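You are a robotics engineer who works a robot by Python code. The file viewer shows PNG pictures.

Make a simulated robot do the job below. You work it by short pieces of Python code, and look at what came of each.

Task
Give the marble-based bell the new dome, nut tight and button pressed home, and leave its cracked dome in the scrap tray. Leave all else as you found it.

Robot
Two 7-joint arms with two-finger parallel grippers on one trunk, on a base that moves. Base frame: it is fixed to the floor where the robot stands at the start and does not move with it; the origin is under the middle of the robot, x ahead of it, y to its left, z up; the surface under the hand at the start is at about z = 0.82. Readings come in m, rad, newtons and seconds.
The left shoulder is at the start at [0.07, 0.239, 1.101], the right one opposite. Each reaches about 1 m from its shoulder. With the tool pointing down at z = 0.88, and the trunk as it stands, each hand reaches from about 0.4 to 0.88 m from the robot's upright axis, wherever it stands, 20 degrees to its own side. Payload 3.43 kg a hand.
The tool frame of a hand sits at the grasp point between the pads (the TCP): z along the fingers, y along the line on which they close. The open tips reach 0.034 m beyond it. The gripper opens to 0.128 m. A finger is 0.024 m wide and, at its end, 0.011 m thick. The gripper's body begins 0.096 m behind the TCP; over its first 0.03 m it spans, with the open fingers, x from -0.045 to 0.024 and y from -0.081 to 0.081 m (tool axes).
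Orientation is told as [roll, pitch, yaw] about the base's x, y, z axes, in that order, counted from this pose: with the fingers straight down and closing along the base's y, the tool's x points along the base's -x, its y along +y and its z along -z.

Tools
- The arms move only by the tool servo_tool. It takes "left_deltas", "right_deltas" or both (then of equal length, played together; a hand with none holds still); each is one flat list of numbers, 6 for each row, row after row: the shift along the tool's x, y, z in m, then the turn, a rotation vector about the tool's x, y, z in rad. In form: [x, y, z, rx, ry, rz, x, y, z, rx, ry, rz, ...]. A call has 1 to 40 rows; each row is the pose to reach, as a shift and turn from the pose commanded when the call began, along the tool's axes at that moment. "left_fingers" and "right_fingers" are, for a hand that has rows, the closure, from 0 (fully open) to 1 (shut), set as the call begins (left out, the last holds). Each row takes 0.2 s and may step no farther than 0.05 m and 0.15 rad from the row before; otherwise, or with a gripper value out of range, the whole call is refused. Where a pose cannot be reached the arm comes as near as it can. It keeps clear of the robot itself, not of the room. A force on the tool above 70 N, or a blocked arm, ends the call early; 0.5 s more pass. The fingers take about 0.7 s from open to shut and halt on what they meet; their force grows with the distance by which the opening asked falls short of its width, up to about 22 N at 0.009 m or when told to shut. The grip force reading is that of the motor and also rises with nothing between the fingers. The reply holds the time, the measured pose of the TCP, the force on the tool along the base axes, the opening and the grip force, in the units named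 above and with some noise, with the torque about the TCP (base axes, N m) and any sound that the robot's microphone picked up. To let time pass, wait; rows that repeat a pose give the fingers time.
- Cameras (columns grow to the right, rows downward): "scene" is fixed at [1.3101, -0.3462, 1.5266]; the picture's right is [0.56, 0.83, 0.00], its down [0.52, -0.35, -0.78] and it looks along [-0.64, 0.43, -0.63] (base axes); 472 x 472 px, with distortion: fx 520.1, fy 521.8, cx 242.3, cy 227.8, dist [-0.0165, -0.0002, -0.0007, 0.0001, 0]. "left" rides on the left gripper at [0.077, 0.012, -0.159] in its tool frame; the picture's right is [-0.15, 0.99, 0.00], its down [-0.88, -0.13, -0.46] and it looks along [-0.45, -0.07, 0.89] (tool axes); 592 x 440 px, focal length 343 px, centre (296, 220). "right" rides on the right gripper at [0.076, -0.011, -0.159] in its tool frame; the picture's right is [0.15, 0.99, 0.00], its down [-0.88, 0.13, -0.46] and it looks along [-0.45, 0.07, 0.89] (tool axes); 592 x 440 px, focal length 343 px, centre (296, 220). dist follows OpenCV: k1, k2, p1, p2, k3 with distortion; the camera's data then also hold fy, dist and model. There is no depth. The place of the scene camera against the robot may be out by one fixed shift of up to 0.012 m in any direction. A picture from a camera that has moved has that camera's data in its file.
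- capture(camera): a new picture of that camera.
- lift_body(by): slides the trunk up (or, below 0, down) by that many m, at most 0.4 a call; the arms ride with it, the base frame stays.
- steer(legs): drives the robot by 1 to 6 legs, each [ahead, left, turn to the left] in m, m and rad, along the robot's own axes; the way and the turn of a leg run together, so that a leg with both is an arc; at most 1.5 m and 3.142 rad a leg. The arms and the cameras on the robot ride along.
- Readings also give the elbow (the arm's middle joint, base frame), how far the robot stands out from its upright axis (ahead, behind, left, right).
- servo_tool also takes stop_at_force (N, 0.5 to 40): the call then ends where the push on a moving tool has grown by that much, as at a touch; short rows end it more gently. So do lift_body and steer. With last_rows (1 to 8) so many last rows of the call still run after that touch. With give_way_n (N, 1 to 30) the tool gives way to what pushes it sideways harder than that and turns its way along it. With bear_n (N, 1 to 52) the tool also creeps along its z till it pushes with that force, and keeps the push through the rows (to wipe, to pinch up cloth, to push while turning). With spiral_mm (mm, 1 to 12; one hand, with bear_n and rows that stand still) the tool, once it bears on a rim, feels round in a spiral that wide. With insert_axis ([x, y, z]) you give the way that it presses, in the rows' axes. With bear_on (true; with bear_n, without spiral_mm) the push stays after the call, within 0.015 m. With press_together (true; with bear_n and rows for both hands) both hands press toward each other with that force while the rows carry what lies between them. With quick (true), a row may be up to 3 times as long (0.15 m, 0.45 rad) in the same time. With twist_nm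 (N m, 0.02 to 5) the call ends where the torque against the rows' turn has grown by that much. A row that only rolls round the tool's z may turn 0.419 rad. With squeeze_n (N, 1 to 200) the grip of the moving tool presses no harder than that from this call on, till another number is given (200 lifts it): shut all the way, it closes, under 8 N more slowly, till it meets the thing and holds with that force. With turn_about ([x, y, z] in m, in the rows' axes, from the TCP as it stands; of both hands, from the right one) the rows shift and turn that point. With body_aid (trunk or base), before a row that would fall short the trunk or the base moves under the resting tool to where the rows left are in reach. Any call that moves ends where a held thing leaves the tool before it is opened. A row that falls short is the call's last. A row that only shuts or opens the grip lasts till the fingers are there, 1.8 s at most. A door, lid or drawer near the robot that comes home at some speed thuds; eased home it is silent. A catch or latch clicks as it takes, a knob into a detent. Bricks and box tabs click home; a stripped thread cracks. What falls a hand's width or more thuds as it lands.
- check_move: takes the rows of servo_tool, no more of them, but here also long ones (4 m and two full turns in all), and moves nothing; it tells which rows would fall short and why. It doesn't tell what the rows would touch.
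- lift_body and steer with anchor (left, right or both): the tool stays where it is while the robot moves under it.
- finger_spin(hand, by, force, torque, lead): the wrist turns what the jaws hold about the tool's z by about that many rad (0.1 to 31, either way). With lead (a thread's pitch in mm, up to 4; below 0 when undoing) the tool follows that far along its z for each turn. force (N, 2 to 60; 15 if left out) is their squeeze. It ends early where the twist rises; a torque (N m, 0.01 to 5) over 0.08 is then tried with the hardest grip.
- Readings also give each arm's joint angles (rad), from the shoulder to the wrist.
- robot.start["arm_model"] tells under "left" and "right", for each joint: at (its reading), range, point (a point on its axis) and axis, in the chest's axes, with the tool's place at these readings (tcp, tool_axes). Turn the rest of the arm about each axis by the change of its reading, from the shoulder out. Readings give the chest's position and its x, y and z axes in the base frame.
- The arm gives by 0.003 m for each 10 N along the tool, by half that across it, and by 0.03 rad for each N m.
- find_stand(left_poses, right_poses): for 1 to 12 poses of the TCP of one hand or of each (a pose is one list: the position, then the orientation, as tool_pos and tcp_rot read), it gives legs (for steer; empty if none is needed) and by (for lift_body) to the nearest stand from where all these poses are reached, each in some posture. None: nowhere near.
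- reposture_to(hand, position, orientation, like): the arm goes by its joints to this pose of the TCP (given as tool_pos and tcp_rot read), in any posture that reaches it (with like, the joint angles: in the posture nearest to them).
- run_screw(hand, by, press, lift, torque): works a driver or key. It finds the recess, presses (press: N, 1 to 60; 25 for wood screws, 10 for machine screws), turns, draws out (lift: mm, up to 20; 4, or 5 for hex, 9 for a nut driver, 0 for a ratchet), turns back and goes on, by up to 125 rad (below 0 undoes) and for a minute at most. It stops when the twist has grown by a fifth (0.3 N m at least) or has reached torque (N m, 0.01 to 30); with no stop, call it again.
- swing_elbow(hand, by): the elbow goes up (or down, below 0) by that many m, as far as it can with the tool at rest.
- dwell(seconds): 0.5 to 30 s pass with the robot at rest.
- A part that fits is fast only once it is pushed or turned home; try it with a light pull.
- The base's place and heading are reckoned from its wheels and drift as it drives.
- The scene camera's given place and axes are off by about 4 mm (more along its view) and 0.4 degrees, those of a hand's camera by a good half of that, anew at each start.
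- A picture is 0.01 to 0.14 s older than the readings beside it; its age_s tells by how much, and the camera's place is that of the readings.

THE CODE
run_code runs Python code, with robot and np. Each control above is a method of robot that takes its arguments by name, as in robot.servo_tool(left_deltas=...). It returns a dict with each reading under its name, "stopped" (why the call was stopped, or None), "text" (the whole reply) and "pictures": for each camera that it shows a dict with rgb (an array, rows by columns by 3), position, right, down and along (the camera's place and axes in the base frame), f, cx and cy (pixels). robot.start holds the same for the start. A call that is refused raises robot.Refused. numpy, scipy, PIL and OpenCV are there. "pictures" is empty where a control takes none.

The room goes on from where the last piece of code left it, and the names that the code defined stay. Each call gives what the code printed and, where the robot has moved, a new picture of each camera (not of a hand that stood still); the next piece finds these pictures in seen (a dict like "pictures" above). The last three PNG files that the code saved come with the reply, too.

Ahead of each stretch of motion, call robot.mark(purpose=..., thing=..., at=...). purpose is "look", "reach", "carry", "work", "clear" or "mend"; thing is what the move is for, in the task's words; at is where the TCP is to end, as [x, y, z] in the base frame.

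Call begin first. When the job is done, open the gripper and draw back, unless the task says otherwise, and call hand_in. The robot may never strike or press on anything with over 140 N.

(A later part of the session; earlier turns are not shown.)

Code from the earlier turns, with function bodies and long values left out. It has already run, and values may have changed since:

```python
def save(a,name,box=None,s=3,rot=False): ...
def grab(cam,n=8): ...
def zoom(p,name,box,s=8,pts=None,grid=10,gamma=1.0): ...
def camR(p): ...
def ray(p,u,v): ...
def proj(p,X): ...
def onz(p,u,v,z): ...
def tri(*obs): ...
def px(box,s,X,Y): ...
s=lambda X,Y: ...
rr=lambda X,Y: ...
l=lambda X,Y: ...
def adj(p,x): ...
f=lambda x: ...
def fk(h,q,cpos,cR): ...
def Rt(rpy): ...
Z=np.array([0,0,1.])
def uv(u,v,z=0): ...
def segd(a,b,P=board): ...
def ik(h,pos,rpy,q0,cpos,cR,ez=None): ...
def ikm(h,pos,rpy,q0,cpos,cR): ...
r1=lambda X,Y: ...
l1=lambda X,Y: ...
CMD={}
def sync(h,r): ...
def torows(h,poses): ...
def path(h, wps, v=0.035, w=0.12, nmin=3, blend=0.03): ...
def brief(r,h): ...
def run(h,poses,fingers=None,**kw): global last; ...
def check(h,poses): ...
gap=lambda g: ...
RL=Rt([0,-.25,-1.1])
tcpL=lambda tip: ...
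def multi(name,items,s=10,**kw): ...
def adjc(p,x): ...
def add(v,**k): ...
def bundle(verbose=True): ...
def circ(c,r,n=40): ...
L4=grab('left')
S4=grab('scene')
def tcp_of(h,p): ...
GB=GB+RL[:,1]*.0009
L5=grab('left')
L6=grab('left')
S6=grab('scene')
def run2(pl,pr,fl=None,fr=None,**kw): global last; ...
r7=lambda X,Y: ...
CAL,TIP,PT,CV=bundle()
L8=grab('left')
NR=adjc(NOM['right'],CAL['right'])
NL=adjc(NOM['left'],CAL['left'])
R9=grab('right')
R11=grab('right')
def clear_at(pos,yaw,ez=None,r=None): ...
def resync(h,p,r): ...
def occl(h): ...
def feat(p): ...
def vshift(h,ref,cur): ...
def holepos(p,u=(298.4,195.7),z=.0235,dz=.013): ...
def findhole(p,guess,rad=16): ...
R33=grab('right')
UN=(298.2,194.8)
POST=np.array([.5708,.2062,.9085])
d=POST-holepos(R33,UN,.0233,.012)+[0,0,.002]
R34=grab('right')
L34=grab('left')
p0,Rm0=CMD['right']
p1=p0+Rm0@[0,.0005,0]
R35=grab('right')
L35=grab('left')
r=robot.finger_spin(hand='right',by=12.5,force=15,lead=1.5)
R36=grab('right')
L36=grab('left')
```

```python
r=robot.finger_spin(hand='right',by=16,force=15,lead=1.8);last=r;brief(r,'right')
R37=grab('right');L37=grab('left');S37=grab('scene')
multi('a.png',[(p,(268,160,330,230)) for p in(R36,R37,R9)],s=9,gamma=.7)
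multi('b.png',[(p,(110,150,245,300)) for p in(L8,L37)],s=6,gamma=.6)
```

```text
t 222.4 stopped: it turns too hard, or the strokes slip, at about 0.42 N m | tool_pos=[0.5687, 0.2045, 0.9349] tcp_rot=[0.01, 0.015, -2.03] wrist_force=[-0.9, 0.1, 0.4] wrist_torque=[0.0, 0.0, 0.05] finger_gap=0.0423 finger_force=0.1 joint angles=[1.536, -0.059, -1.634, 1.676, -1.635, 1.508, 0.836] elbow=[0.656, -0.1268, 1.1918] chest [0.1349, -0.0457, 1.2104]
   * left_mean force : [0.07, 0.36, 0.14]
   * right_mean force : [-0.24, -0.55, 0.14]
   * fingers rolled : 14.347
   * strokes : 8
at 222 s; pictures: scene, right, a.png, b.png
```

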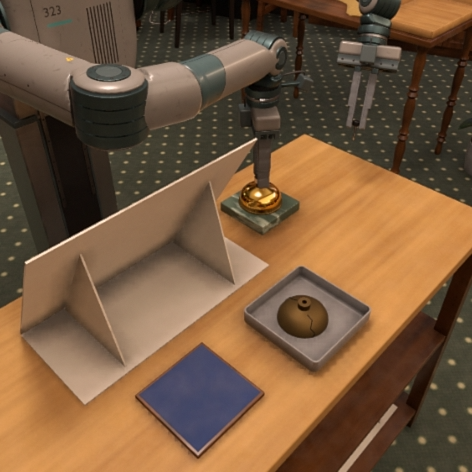

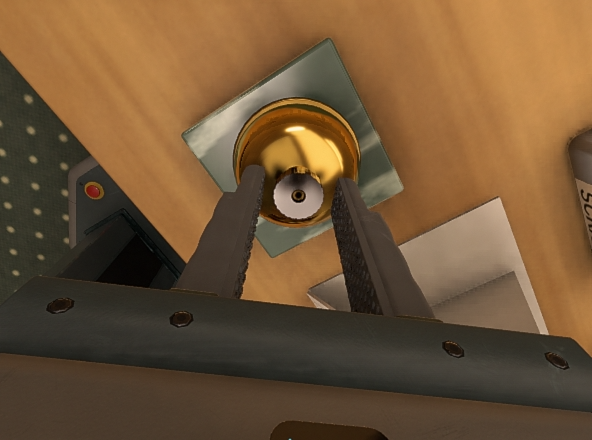

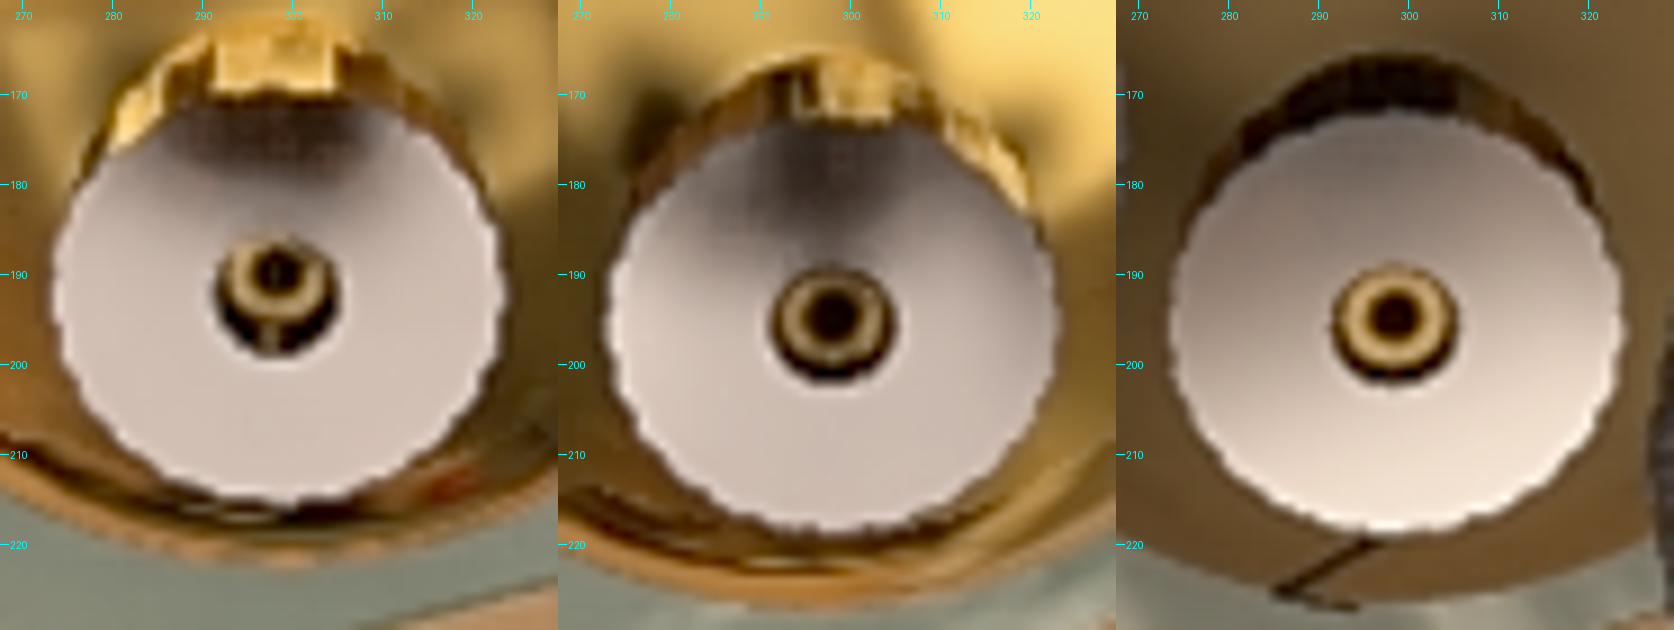

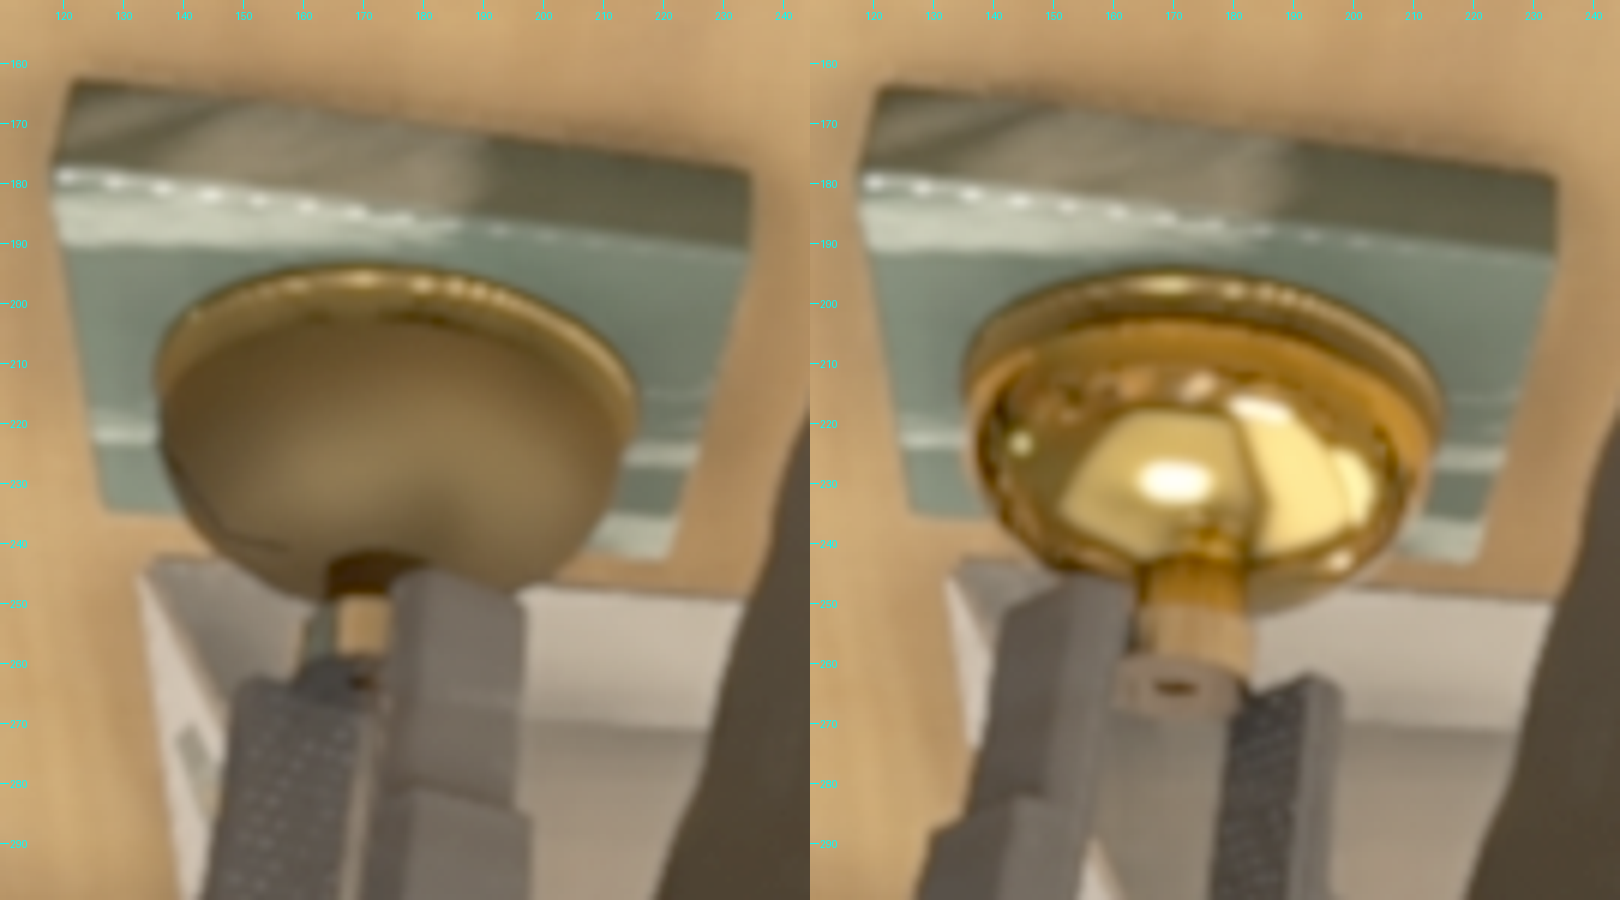

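```python
resync('right',R37,last);resync('left',L37,last);print(CMD['left'][0])
robot.mark(purpose="carry",thing="button",at=[float(x) for x in GB+[0,0,.034]])
pr=path('right',[(CMD['right'][0]+[0,0,.04],None),(np.array([.555,.17,1.09]),Rt([0,0,-1.2])),(np.array([.57,-.06,1.17]),Rt([0,0,.0]))],v=.035,w=.14,blend=.025)
pl=[CMD['left']]*7+path('left',[(GB+[0,.03,.055],RL),(GB+[0,0,.036],RL)],v=.03,blend=.02)
r=run2(pl,pr)
if r:
    L38=grab('left');R38=grab('right');S38=grab('scene')
    print(tcp_of('left',L38)[0],tcp_of('left',L6)[0],vshift('left',L6,L38))
    multi('a.png',[(p,(255,110,340,220)) for p in(L6,L38)],9,gamma=.6);multi('b.png',[(p,(235,135,290,200)) for p in(S6,S38)],13)
```

```text
[0.579  0.4548 0.9911]
18 every row is in reach
t 227.0 stopped: None | tool_pos=[0.5678, 0.2087, 0.9815] tcp_rot=[-0.001, -0.249, -1.101] wrist_force=[-0.3, 0.4, -0.1] wrist_torque=[0.0, -0.03, 0.0] finger_gap=0.0162 finger_force=22.0 joint angles=[-0.923, 2.487, 0.716, 2.271, 1.719, -0.696, 0.044] elbow=[0.3916, 0.498, 1.403] chest [0.136, -0.0505, 1.2098]
   * left joints allow a turn about the tool's z of : [2.967, -2.967]
   * right joints allow a turn about the tool's z of : [5.061, -1.745]
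t 227.0 stopped: None | tool_pos=[0.5688, -0.0599, 1.1678] tcp_rot=[0.003, -0.006, 0.0] wrist_force=[0.4, 0.1, -0.6] wrist_torque=[0.02, 0.0, -0.01] finger_gap=0.0423 finger_force=0.0 joint angles=[1.859, 0.531, -1.302, 2.166, -1.136, 1.759, -1.225] elbow=[0.6496, -0.3789, 1.3292] chest [0.136, -0.0505, 1.2098]
   * left joints allow a turn about the tool's z of : [2.967, -2.967]
   * right joints allow a turn about the tool's z of : [5.061, -1.745]
[0.5675 0.207  0.9815] [0.5663 0.2055 0.983 ] [ 0.0002 -0.0018  0.    ]
at 227 s; pictures: scene, right, left, a.png, b.png
```

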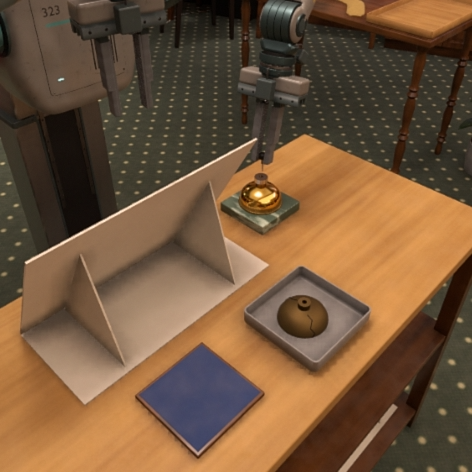

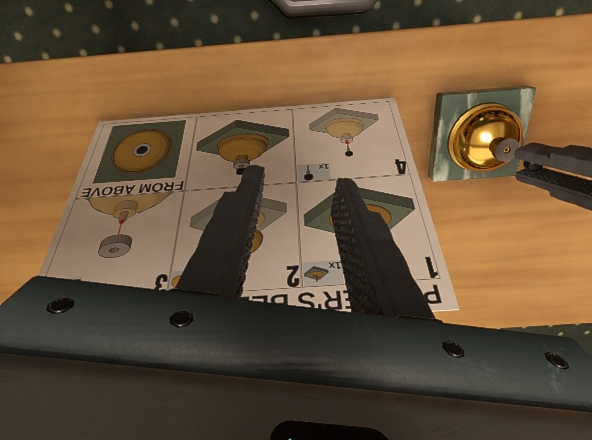

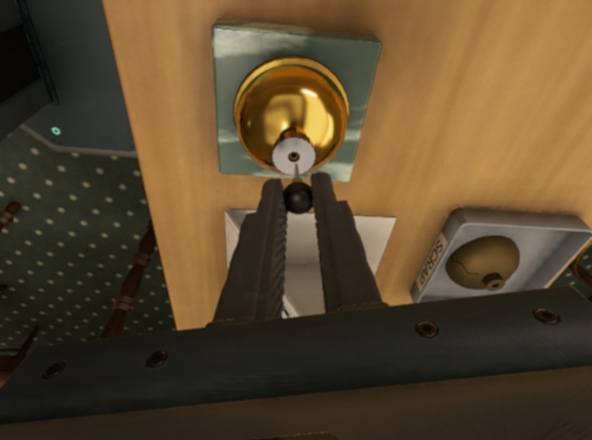

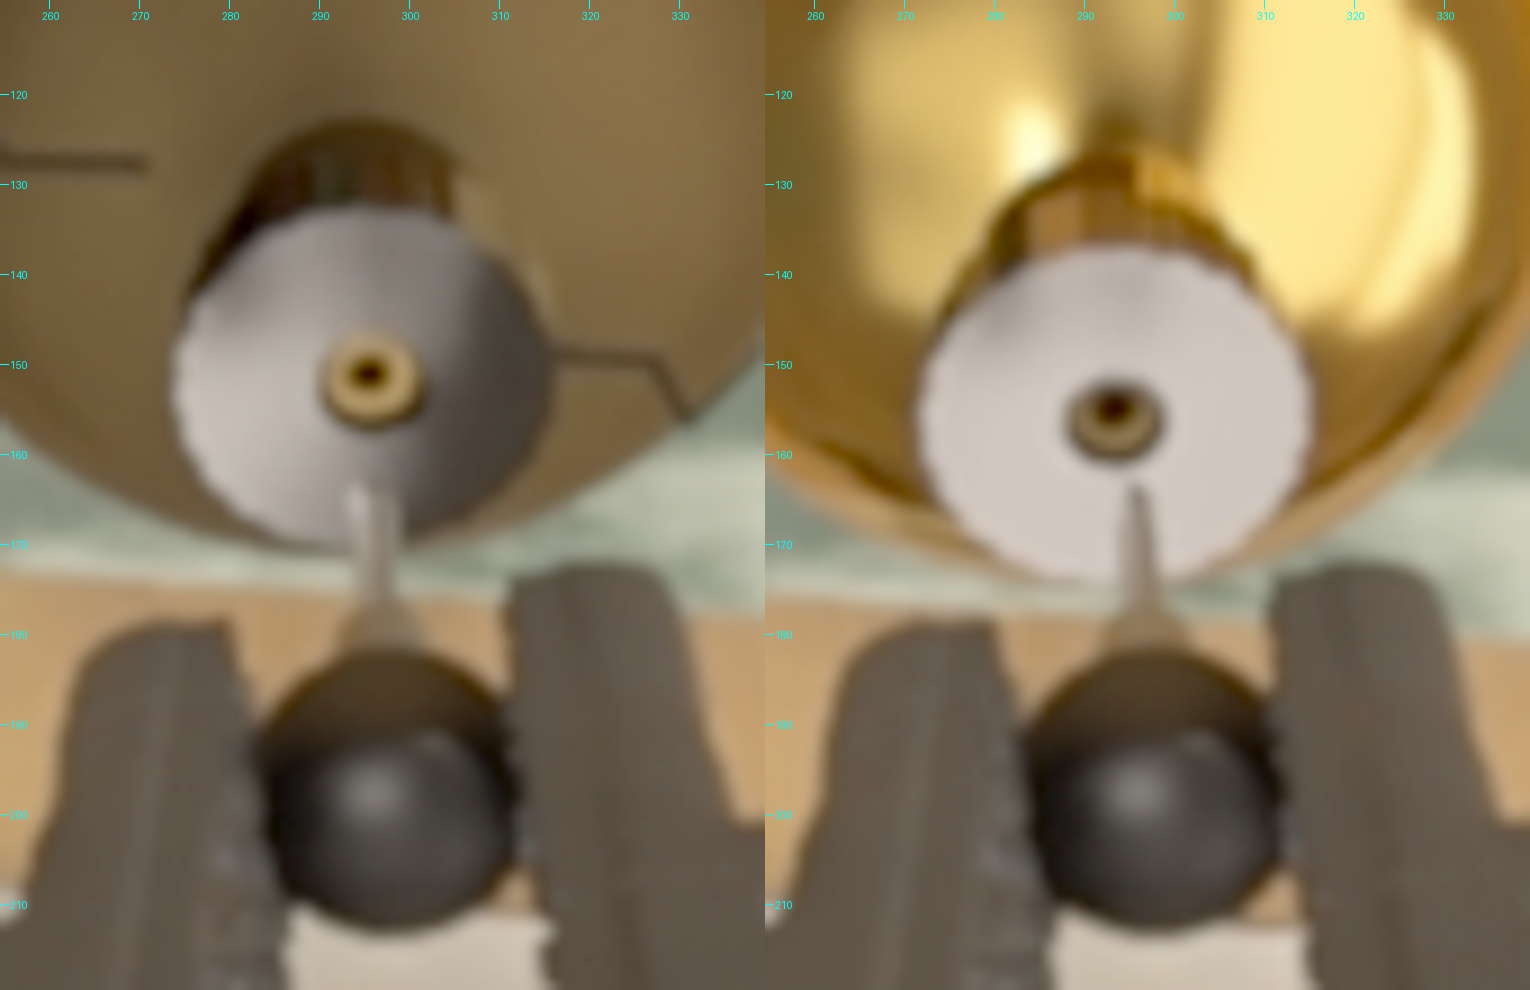

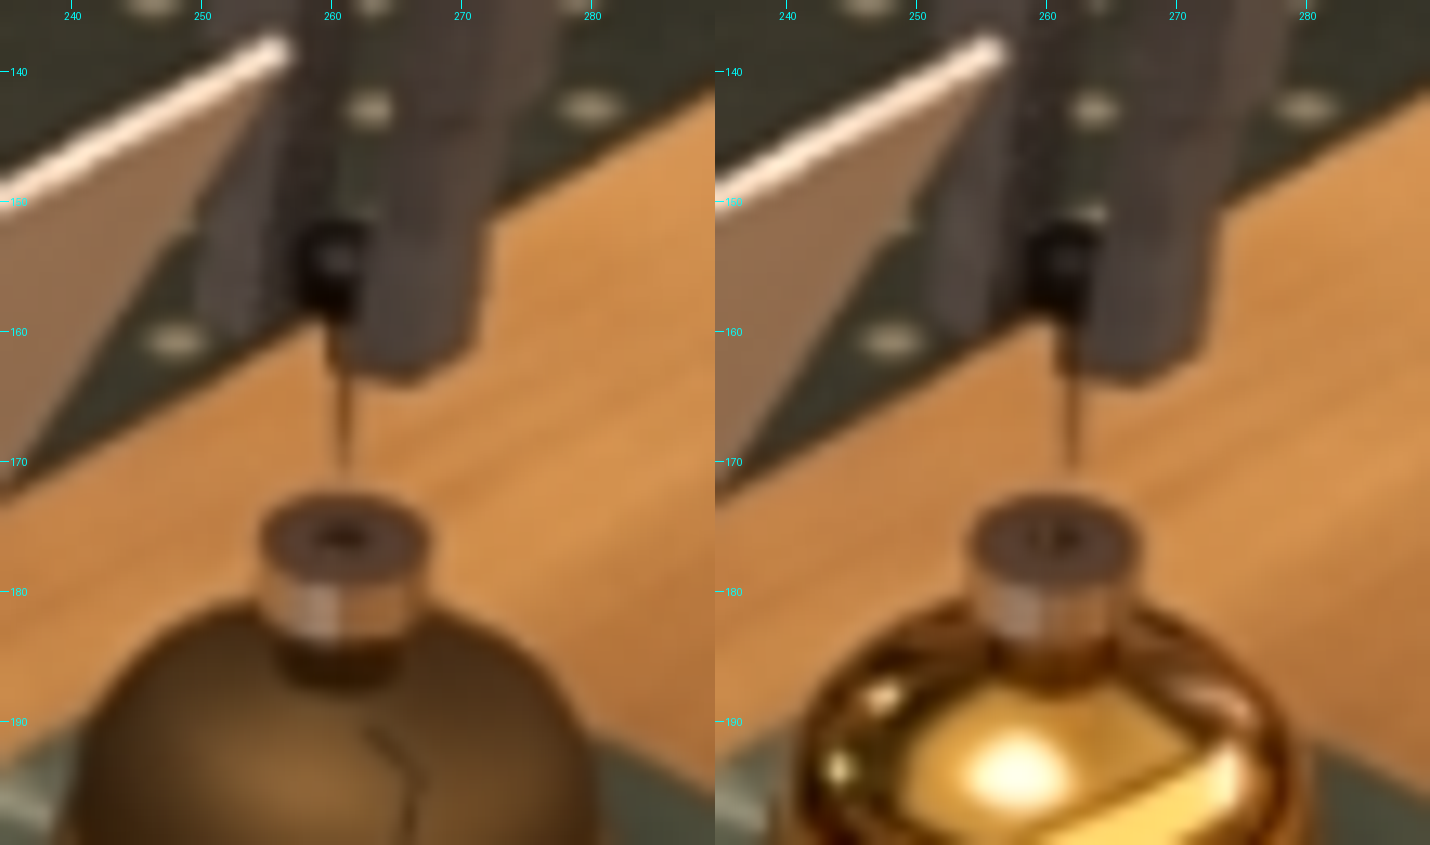

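```python
def post_rel(p,u,z):
    T,Rm=tcp_of('left',p);return onz(adjc(p,CAL['left']),*u,.9085+T[2]-z)-T,Rm
a5,Rm5=post_rel(L5,(296.3,169.6),.9590);AX=Rm5.T@a5;AD=Rm5.T@Z
def stem_err(p,u,z):
    a,Rm=post_rel(p,u,z);s0=Rm@AX;dd=Rm@AD;s0=s0+dd*(a[2]-s0[2])/dd[2];return a-s0
print(stem_err(L6,(295.5,151.0),.9815),stem_err(L38,(293.4,155.0),.9815))
# stem tip position along its axis
ts=np.arange(-.02,.01,.0005);vv=proj(NL,AX+ts[:,None]*AD);i=np.argmin(abs(vv[:,1]-164.5));print('tip',ts[i],vv[i],'tip meets post top at TCP z',.959-ts[i])
CMD['left']=(np.array([.5677,.208,.9815]),Rt([-.001,-.249,-1.101]))
p0,Rm0=CMD['left'];d=stem_err(L38,(293.4,155.0),.9815)+[0,0,-.0095]
r=run('left',path('left',[(p0+d,Rm0)],v=.006))
L39=grab('left');R39=grab('right');S39=grab('scene');print(tcp_of('left',L39)[0])
zoom(L39,'a.png',(270,140,325,195),16,gamma=1.2);multi('b.png',[(p,(245,155,277,190)) for p in(S6,S39)],20);zoom(R39,'c.png',(485,128,545,172),18,gamma=.7)
```

```text
[0.0002 0.0007 0.    ] [-0.0002 -0.0027  0.    ]
tip -0.005999999999999988 [295.9168 164.5898] tip meets post top at TCP z 0.965
t 228.1 stopped: None | tool_pos=[0.5676, 0.2083, 0.9737] tcp_rot=[0.0, -0.25, -1.099] wrist_force=[-0.2, 0.3, 0.2] wrist_torque=[0.01, 0.0, -0.01] finger_gap=0.0162 finger_force=21.5 joint angles=[-0.937, 2.499, 0.709, 2.271, 1.691, -0.681, 0.068] elbow=[0.3988, 0.4967, 1.4026] chest [0.136, -0.0504, 1.2098]
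   * left joints allow a turn about the tool's z of : [2.967, -2.967]
[0.5658 0.2059 0.9734]
at 228 s; pictures: scene, left, a.png, b.png, c.png
```

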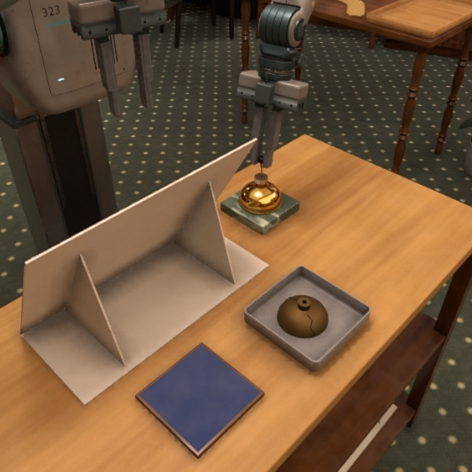

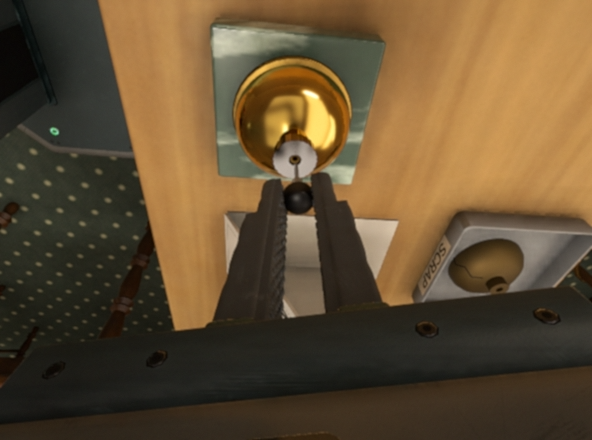

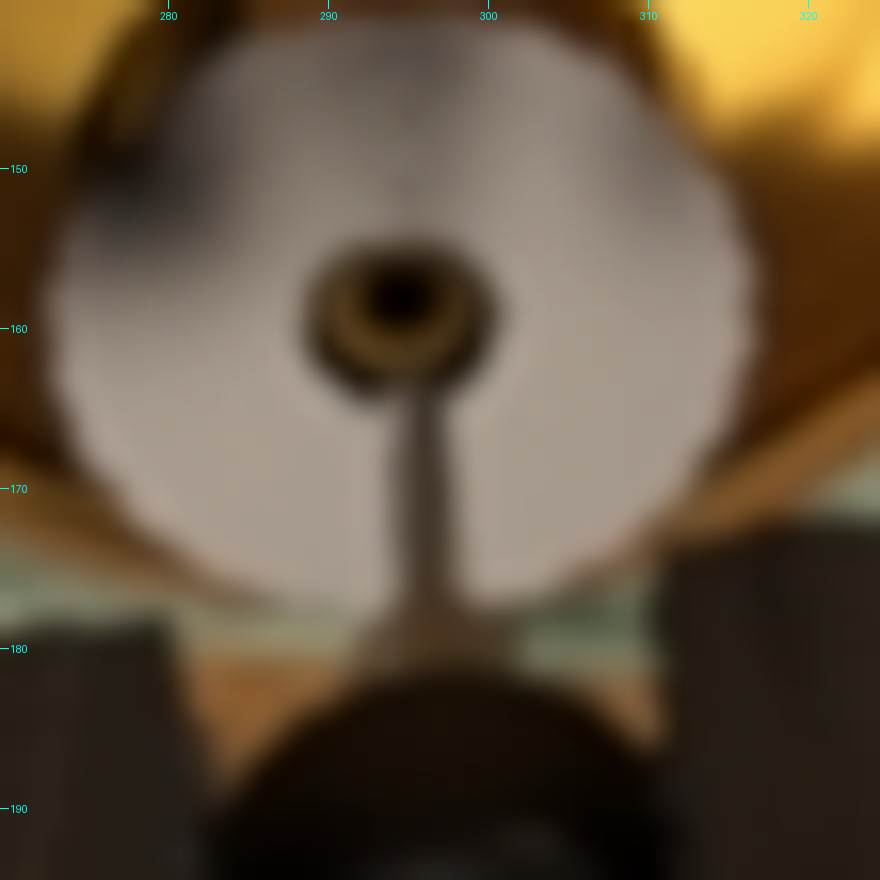

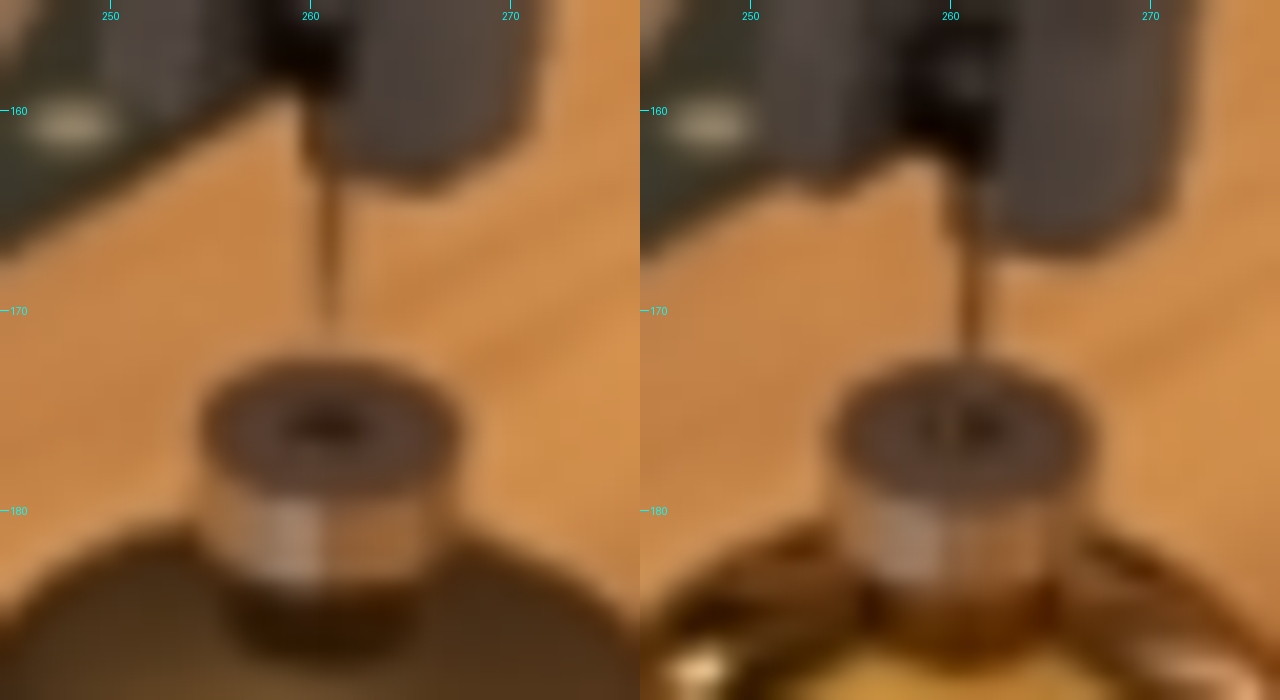

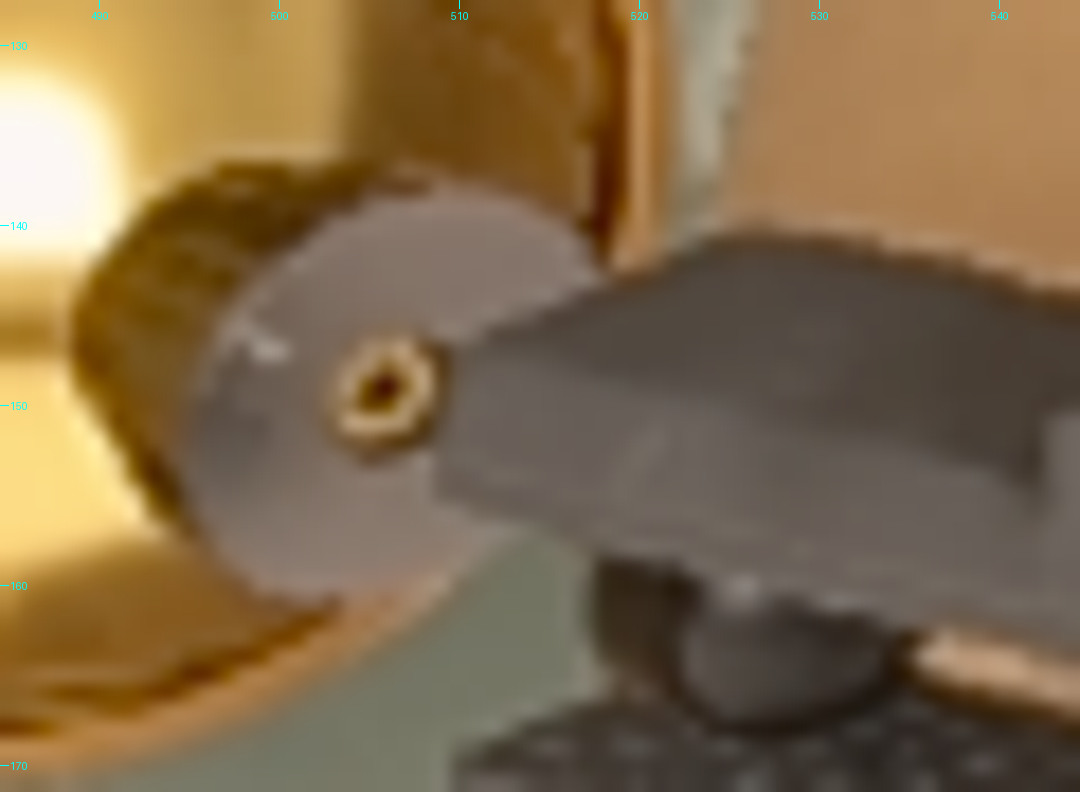

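```python
e=stem_err(L39,(294.5,158.1),.9730);print(e)
p0,Rm0=CMD['left']
r=run('left',[(p0+e*a+[0,0,-z],Rm0) for a,z in((.7,.002),(1,.0045),(1,.006))])
L40=grab('left');S40=grab('scene');print(tcp_of('left',L40)[0])
multi('a.png',[(p,(275,145,320,190)) for p in(L40,L5)],16,gamma=.9);multi('b.png',[(p,(245,155,277,190)) for p in(S39,S40)],20)
```

```text
[-0.0006 -0.0001  0.    ]
t 229.1 stopped: None | tool_pos=[0.5678, 0.2064, 0.9672] tcp_rot=[0.0, -0.248, -1.101] wrist_force=[-0.1, -0.3, -0.1] wrist_torque=[0.01, 0.0, -0.03] finger_gap=0.0162 finger_force=22.0 joint angles=[-0.949, 2.506, 0.702, 2.271, 1.669, -0.67, 0.086] elbow=[0.401, 0.4959, 1.3982] chest [0.136, -0.0504, 1.2098]
   * left joints allow a turn about the tool's z of : [2.967, -2.967]
[0.5665 0.2044 0.9668]
at 229 s; pictures: scene, left, a.png, b.png
```

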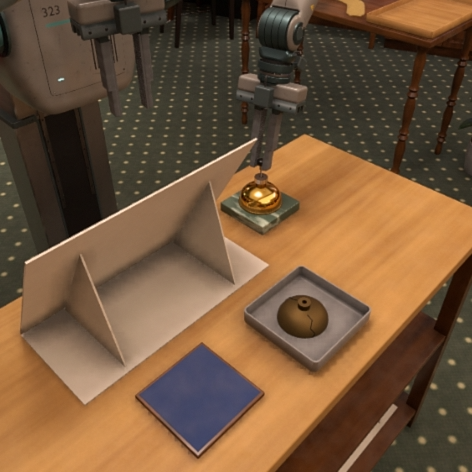

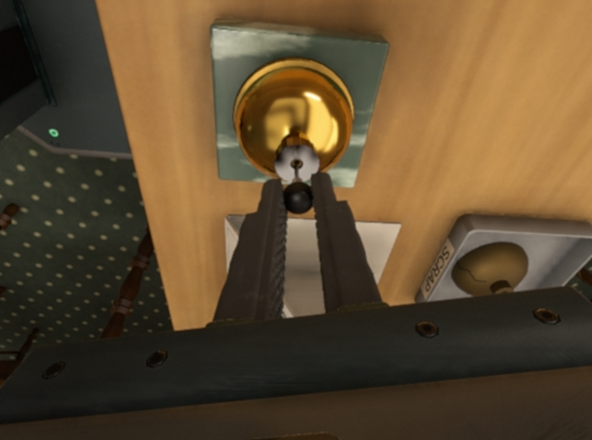

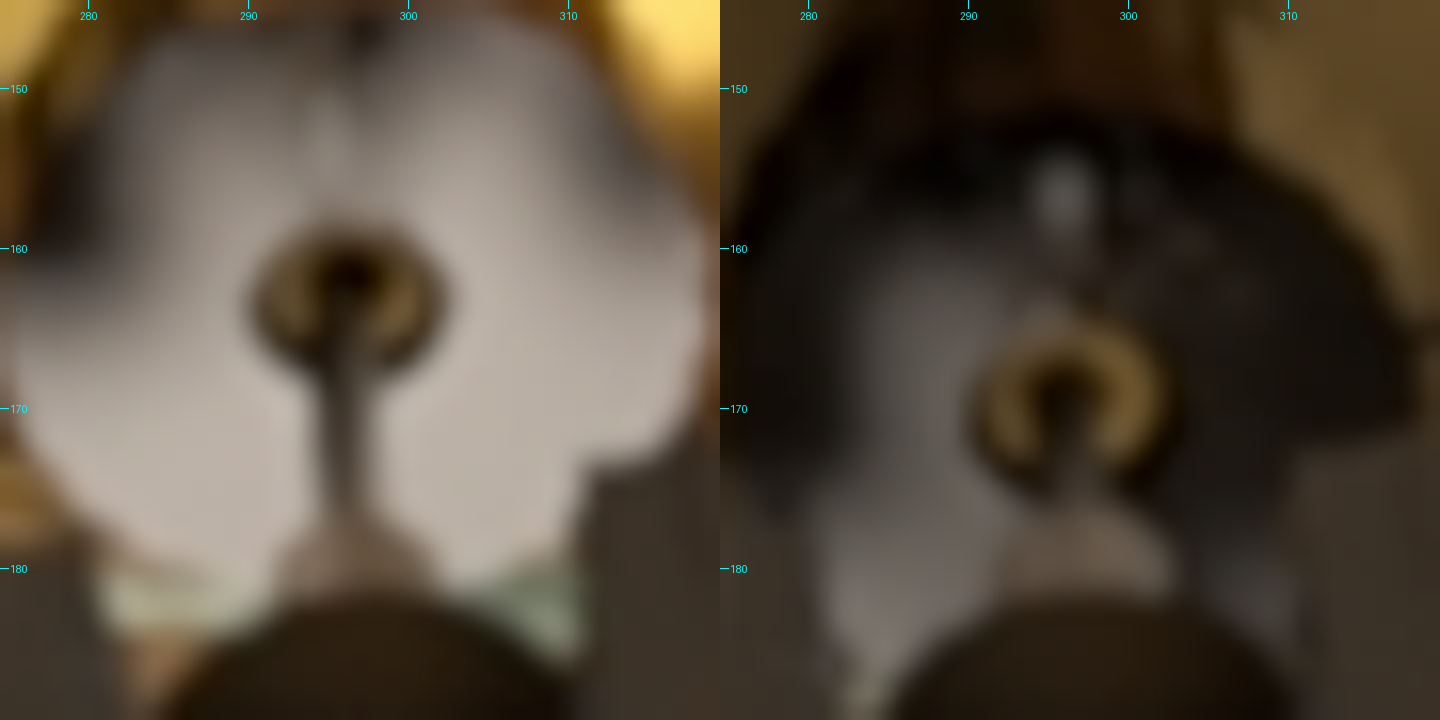

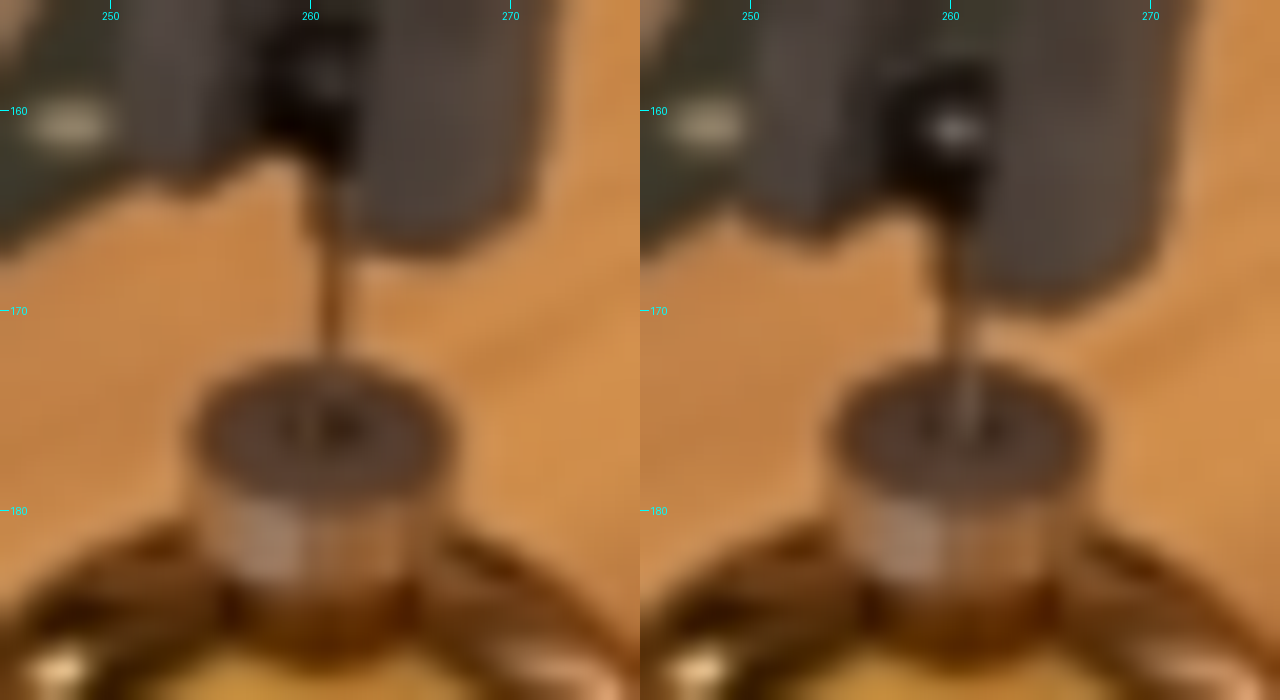

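```python
e=stem_err(L40,(296.3,162.2),.9670);print(e)
robot.mark(purpose="work",thing="button",at=[float(x) for x in GB])
p0,Rm0=CMD['left'];p1=p0+e*.5
r=run('left',[(p1-[0,0,z],Rm0) for z in list(np.arange(.001,.0055,.001))+list(np.arange(.007,.0215,.002))],stop_at_force=4)
L41=grab('left');S41=grab('scene');print(tcp_of('left',L41)[0])
multi('a.png',[(p,(260,135,335,225)) for p in(L41,L4)],10,gamma=.7);multi('b.png',[(p,(240,150,282,195)) for p in(S41,S4)],17)
```

```text
[0.0001 0.0006 0.    ]
t 232.4 stopped: stopped in row 13 (left hand): the force on the tool changed by as much as was asked; the commanded pose now lies on the row's line, as far along as the tool got | tool_pos=[0.5675, 0.2084, 0.9478] tcp_rot=[0.0, -0.248, -1.101] wrist_force=[0.6, 0.1, -0.4] wrist_torque=[0.01, -0.03, -0.02] finger_gap=0.0162 finger_force=22.1 joint angles=[-0.984, 2.517, 0.681, 2.269, 1.6, -0.642, 0.126] elbow=[0.4078, 0.4911, 1.3892] chest [0.1361, -0.0505, 1.2097]
   * left joints allow a turn about the tool's z of : [3.142, -2.793]
   * stopped in row 13 (left hand) : the force on the tool changed by as much as was asked; the commanded pose now lies on the row's line, as far along as the tool got
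[0.5684 0.2053 0.9487]
at 232 s; pictures: scene, left, a.png, b.png
```

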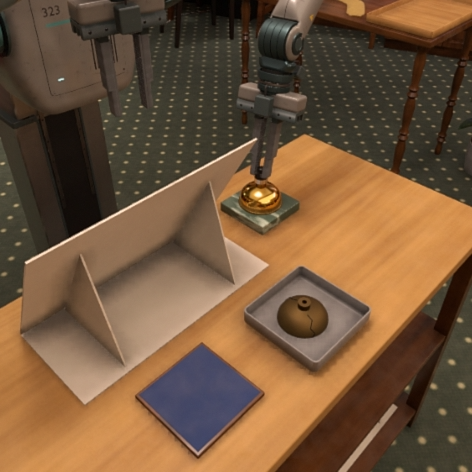

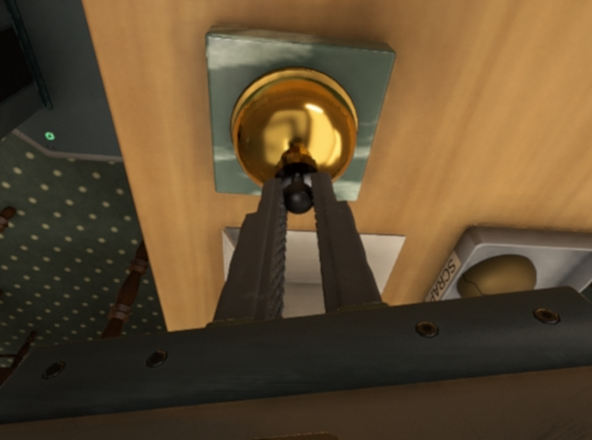

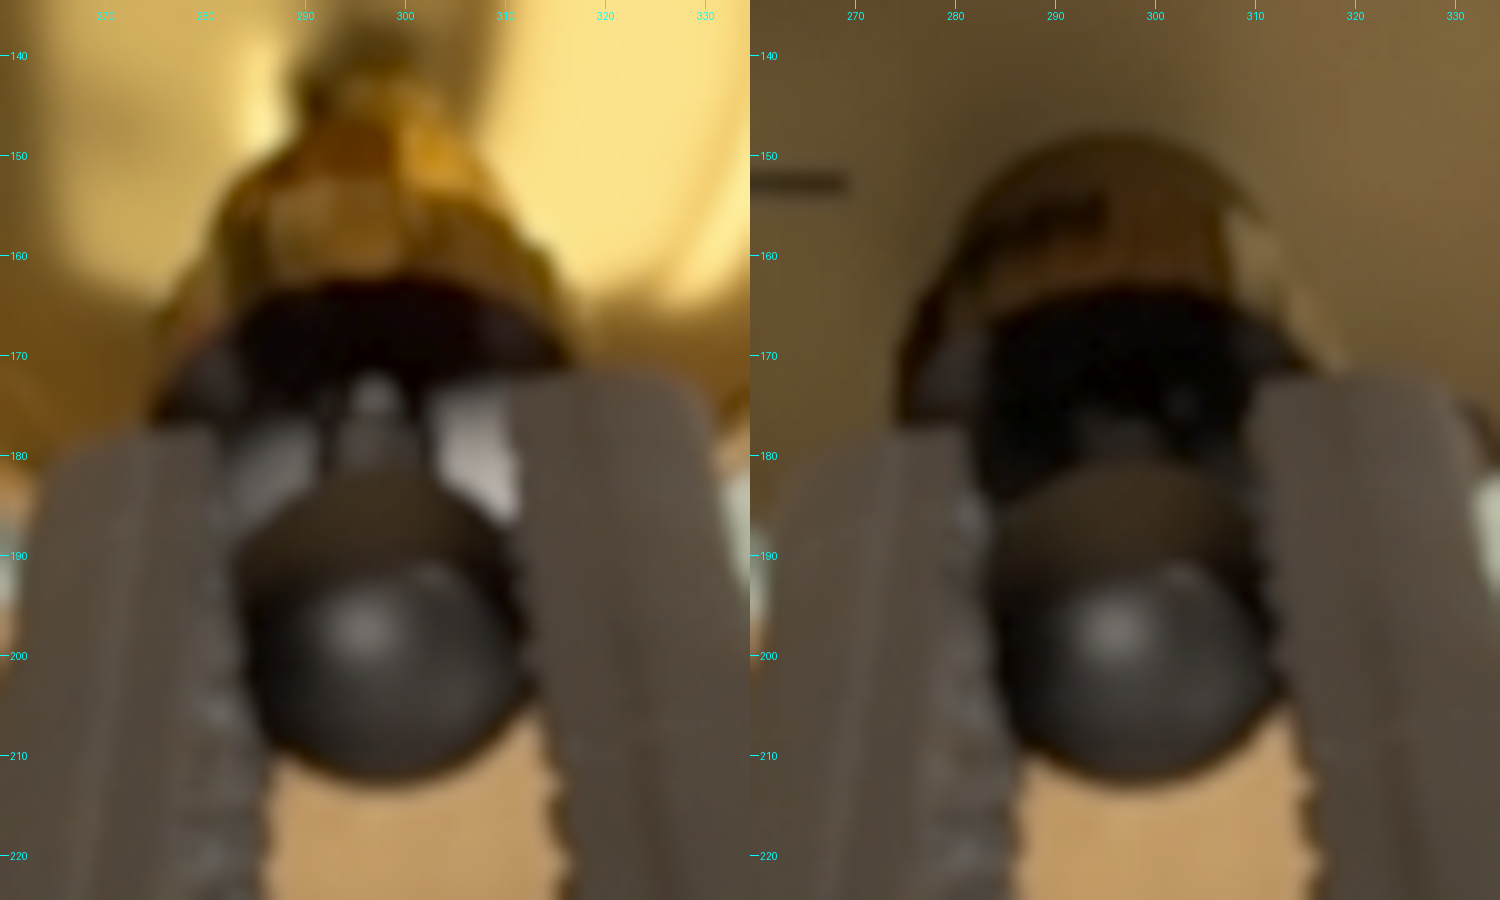

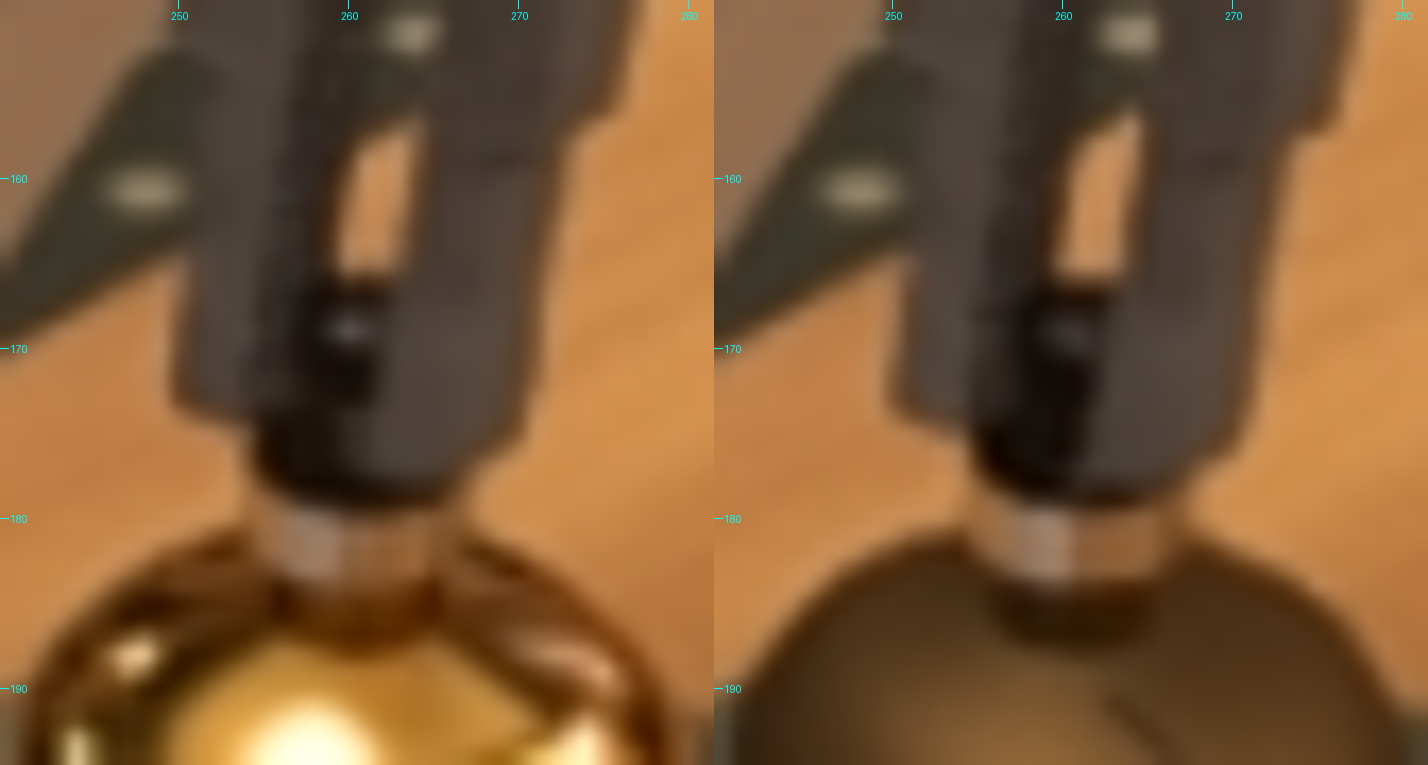

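```python
p0,Rm0=CMD['left']
r=run('left',[(p0-[0,0,z],Rm0) for z in np.arange(.0008,.0075,.0008)],stop_at_force=15)
L42=grab('left');S42=grab('scene');print(tcp_of('left',L42)[0])
multi('a.png',[(p,(260,135,335,225)) for p in(L42,L4)],10,gamma=.7)
```

```text
t 235.1 stopped: stopped in row 9 (left hand): the force on the tool changed by as much as was asked; the commanded pose now lies on the row's line, as far along as the tool got | tool_pos=[0.5673, 0.2067, 0.9456] tcp_rot=[0.0, -0.248, -1.101] wrist_force=[-0.9, 1.0, -0.8] wrist_torque=[0.03, -0.01, -0.02] finger_gap=0.0162 finger_force=21.7 joint angles=[-0.986, 2.52, 0.679, 2.267, 1.599, -0.641, 0.127] elbow=[0.4096, 0.4924, 1.3878] chest [0.1358, -0.0503, 1.2095]
   * left joints allow a turn about the tool's z of : [3.142, -2.793]
   * heard : snap
   * stopped in row 9 (left hand) : the force on the tool changed by as much as was asked; the commanded pose now lies on the row's line, as far along as the tool got
[0.5677 0.2057 0.9467]
at 235 s; pictures: scene, a.png
```

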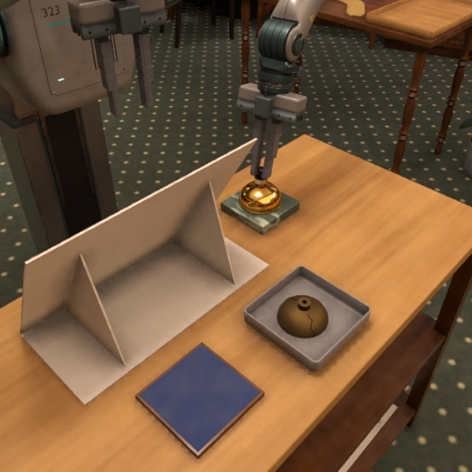

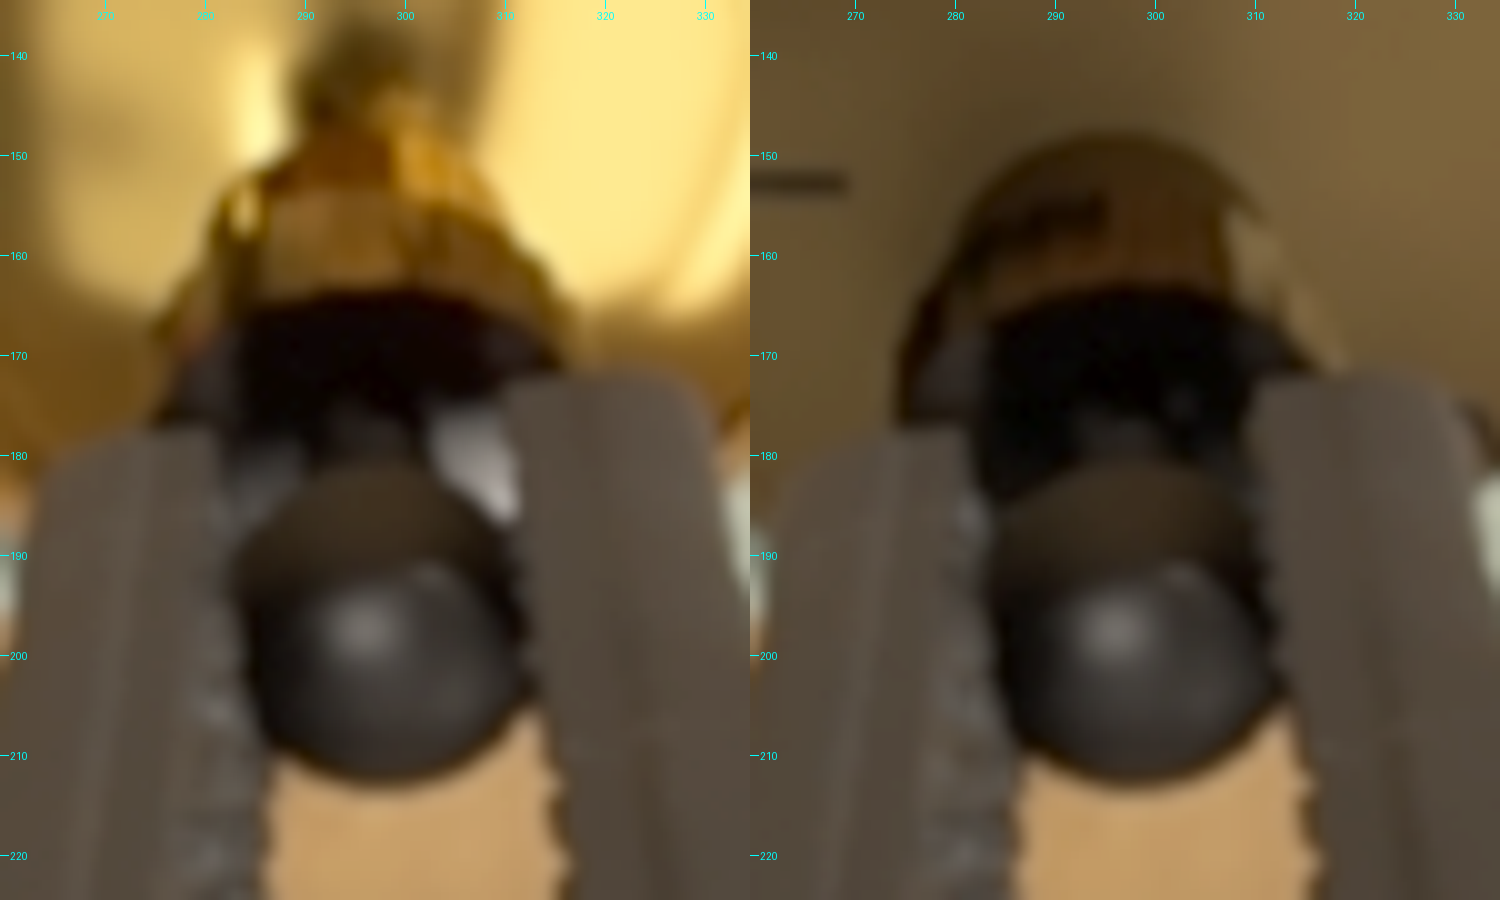

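```python
p0,Rm0=CMD['left']
r=run('left',[(p0+[0,0,.0006],Rm0)]*4)
L43=grab('left')
multi('a.png',[(p,(260,135,335,225)) for p in(L42,L43)],10,gamma=.7)
```

```text
t 236.0 stopped: None | tool_pos=[0.5673, 0.2066, 0.9456] tcp_rot=[0.002, -0.248, -1.101] wrist_force=[-2.3, 1.3, -1.3] wrist_torque=[0.05, -0.02, -0.04] finger_gap=0.0162 finger_force=21.6 joint angles=[-0.986, 2.522, 0.677, 2.267, 1.599, -0.641, 0.127] elbow=[0.4107, 0.4877, 1.389] chest [0.1358, -0.0503, 1.2098]
   * left_mean force : [-2.02, 0.95, -1.57]
   * right_mean force : [0.5, -0.02, 0.1]
   * left joints allow a turn about the tool's z of : [3.142, -2.793]
at 236 s; pictures: scene, a.png
```

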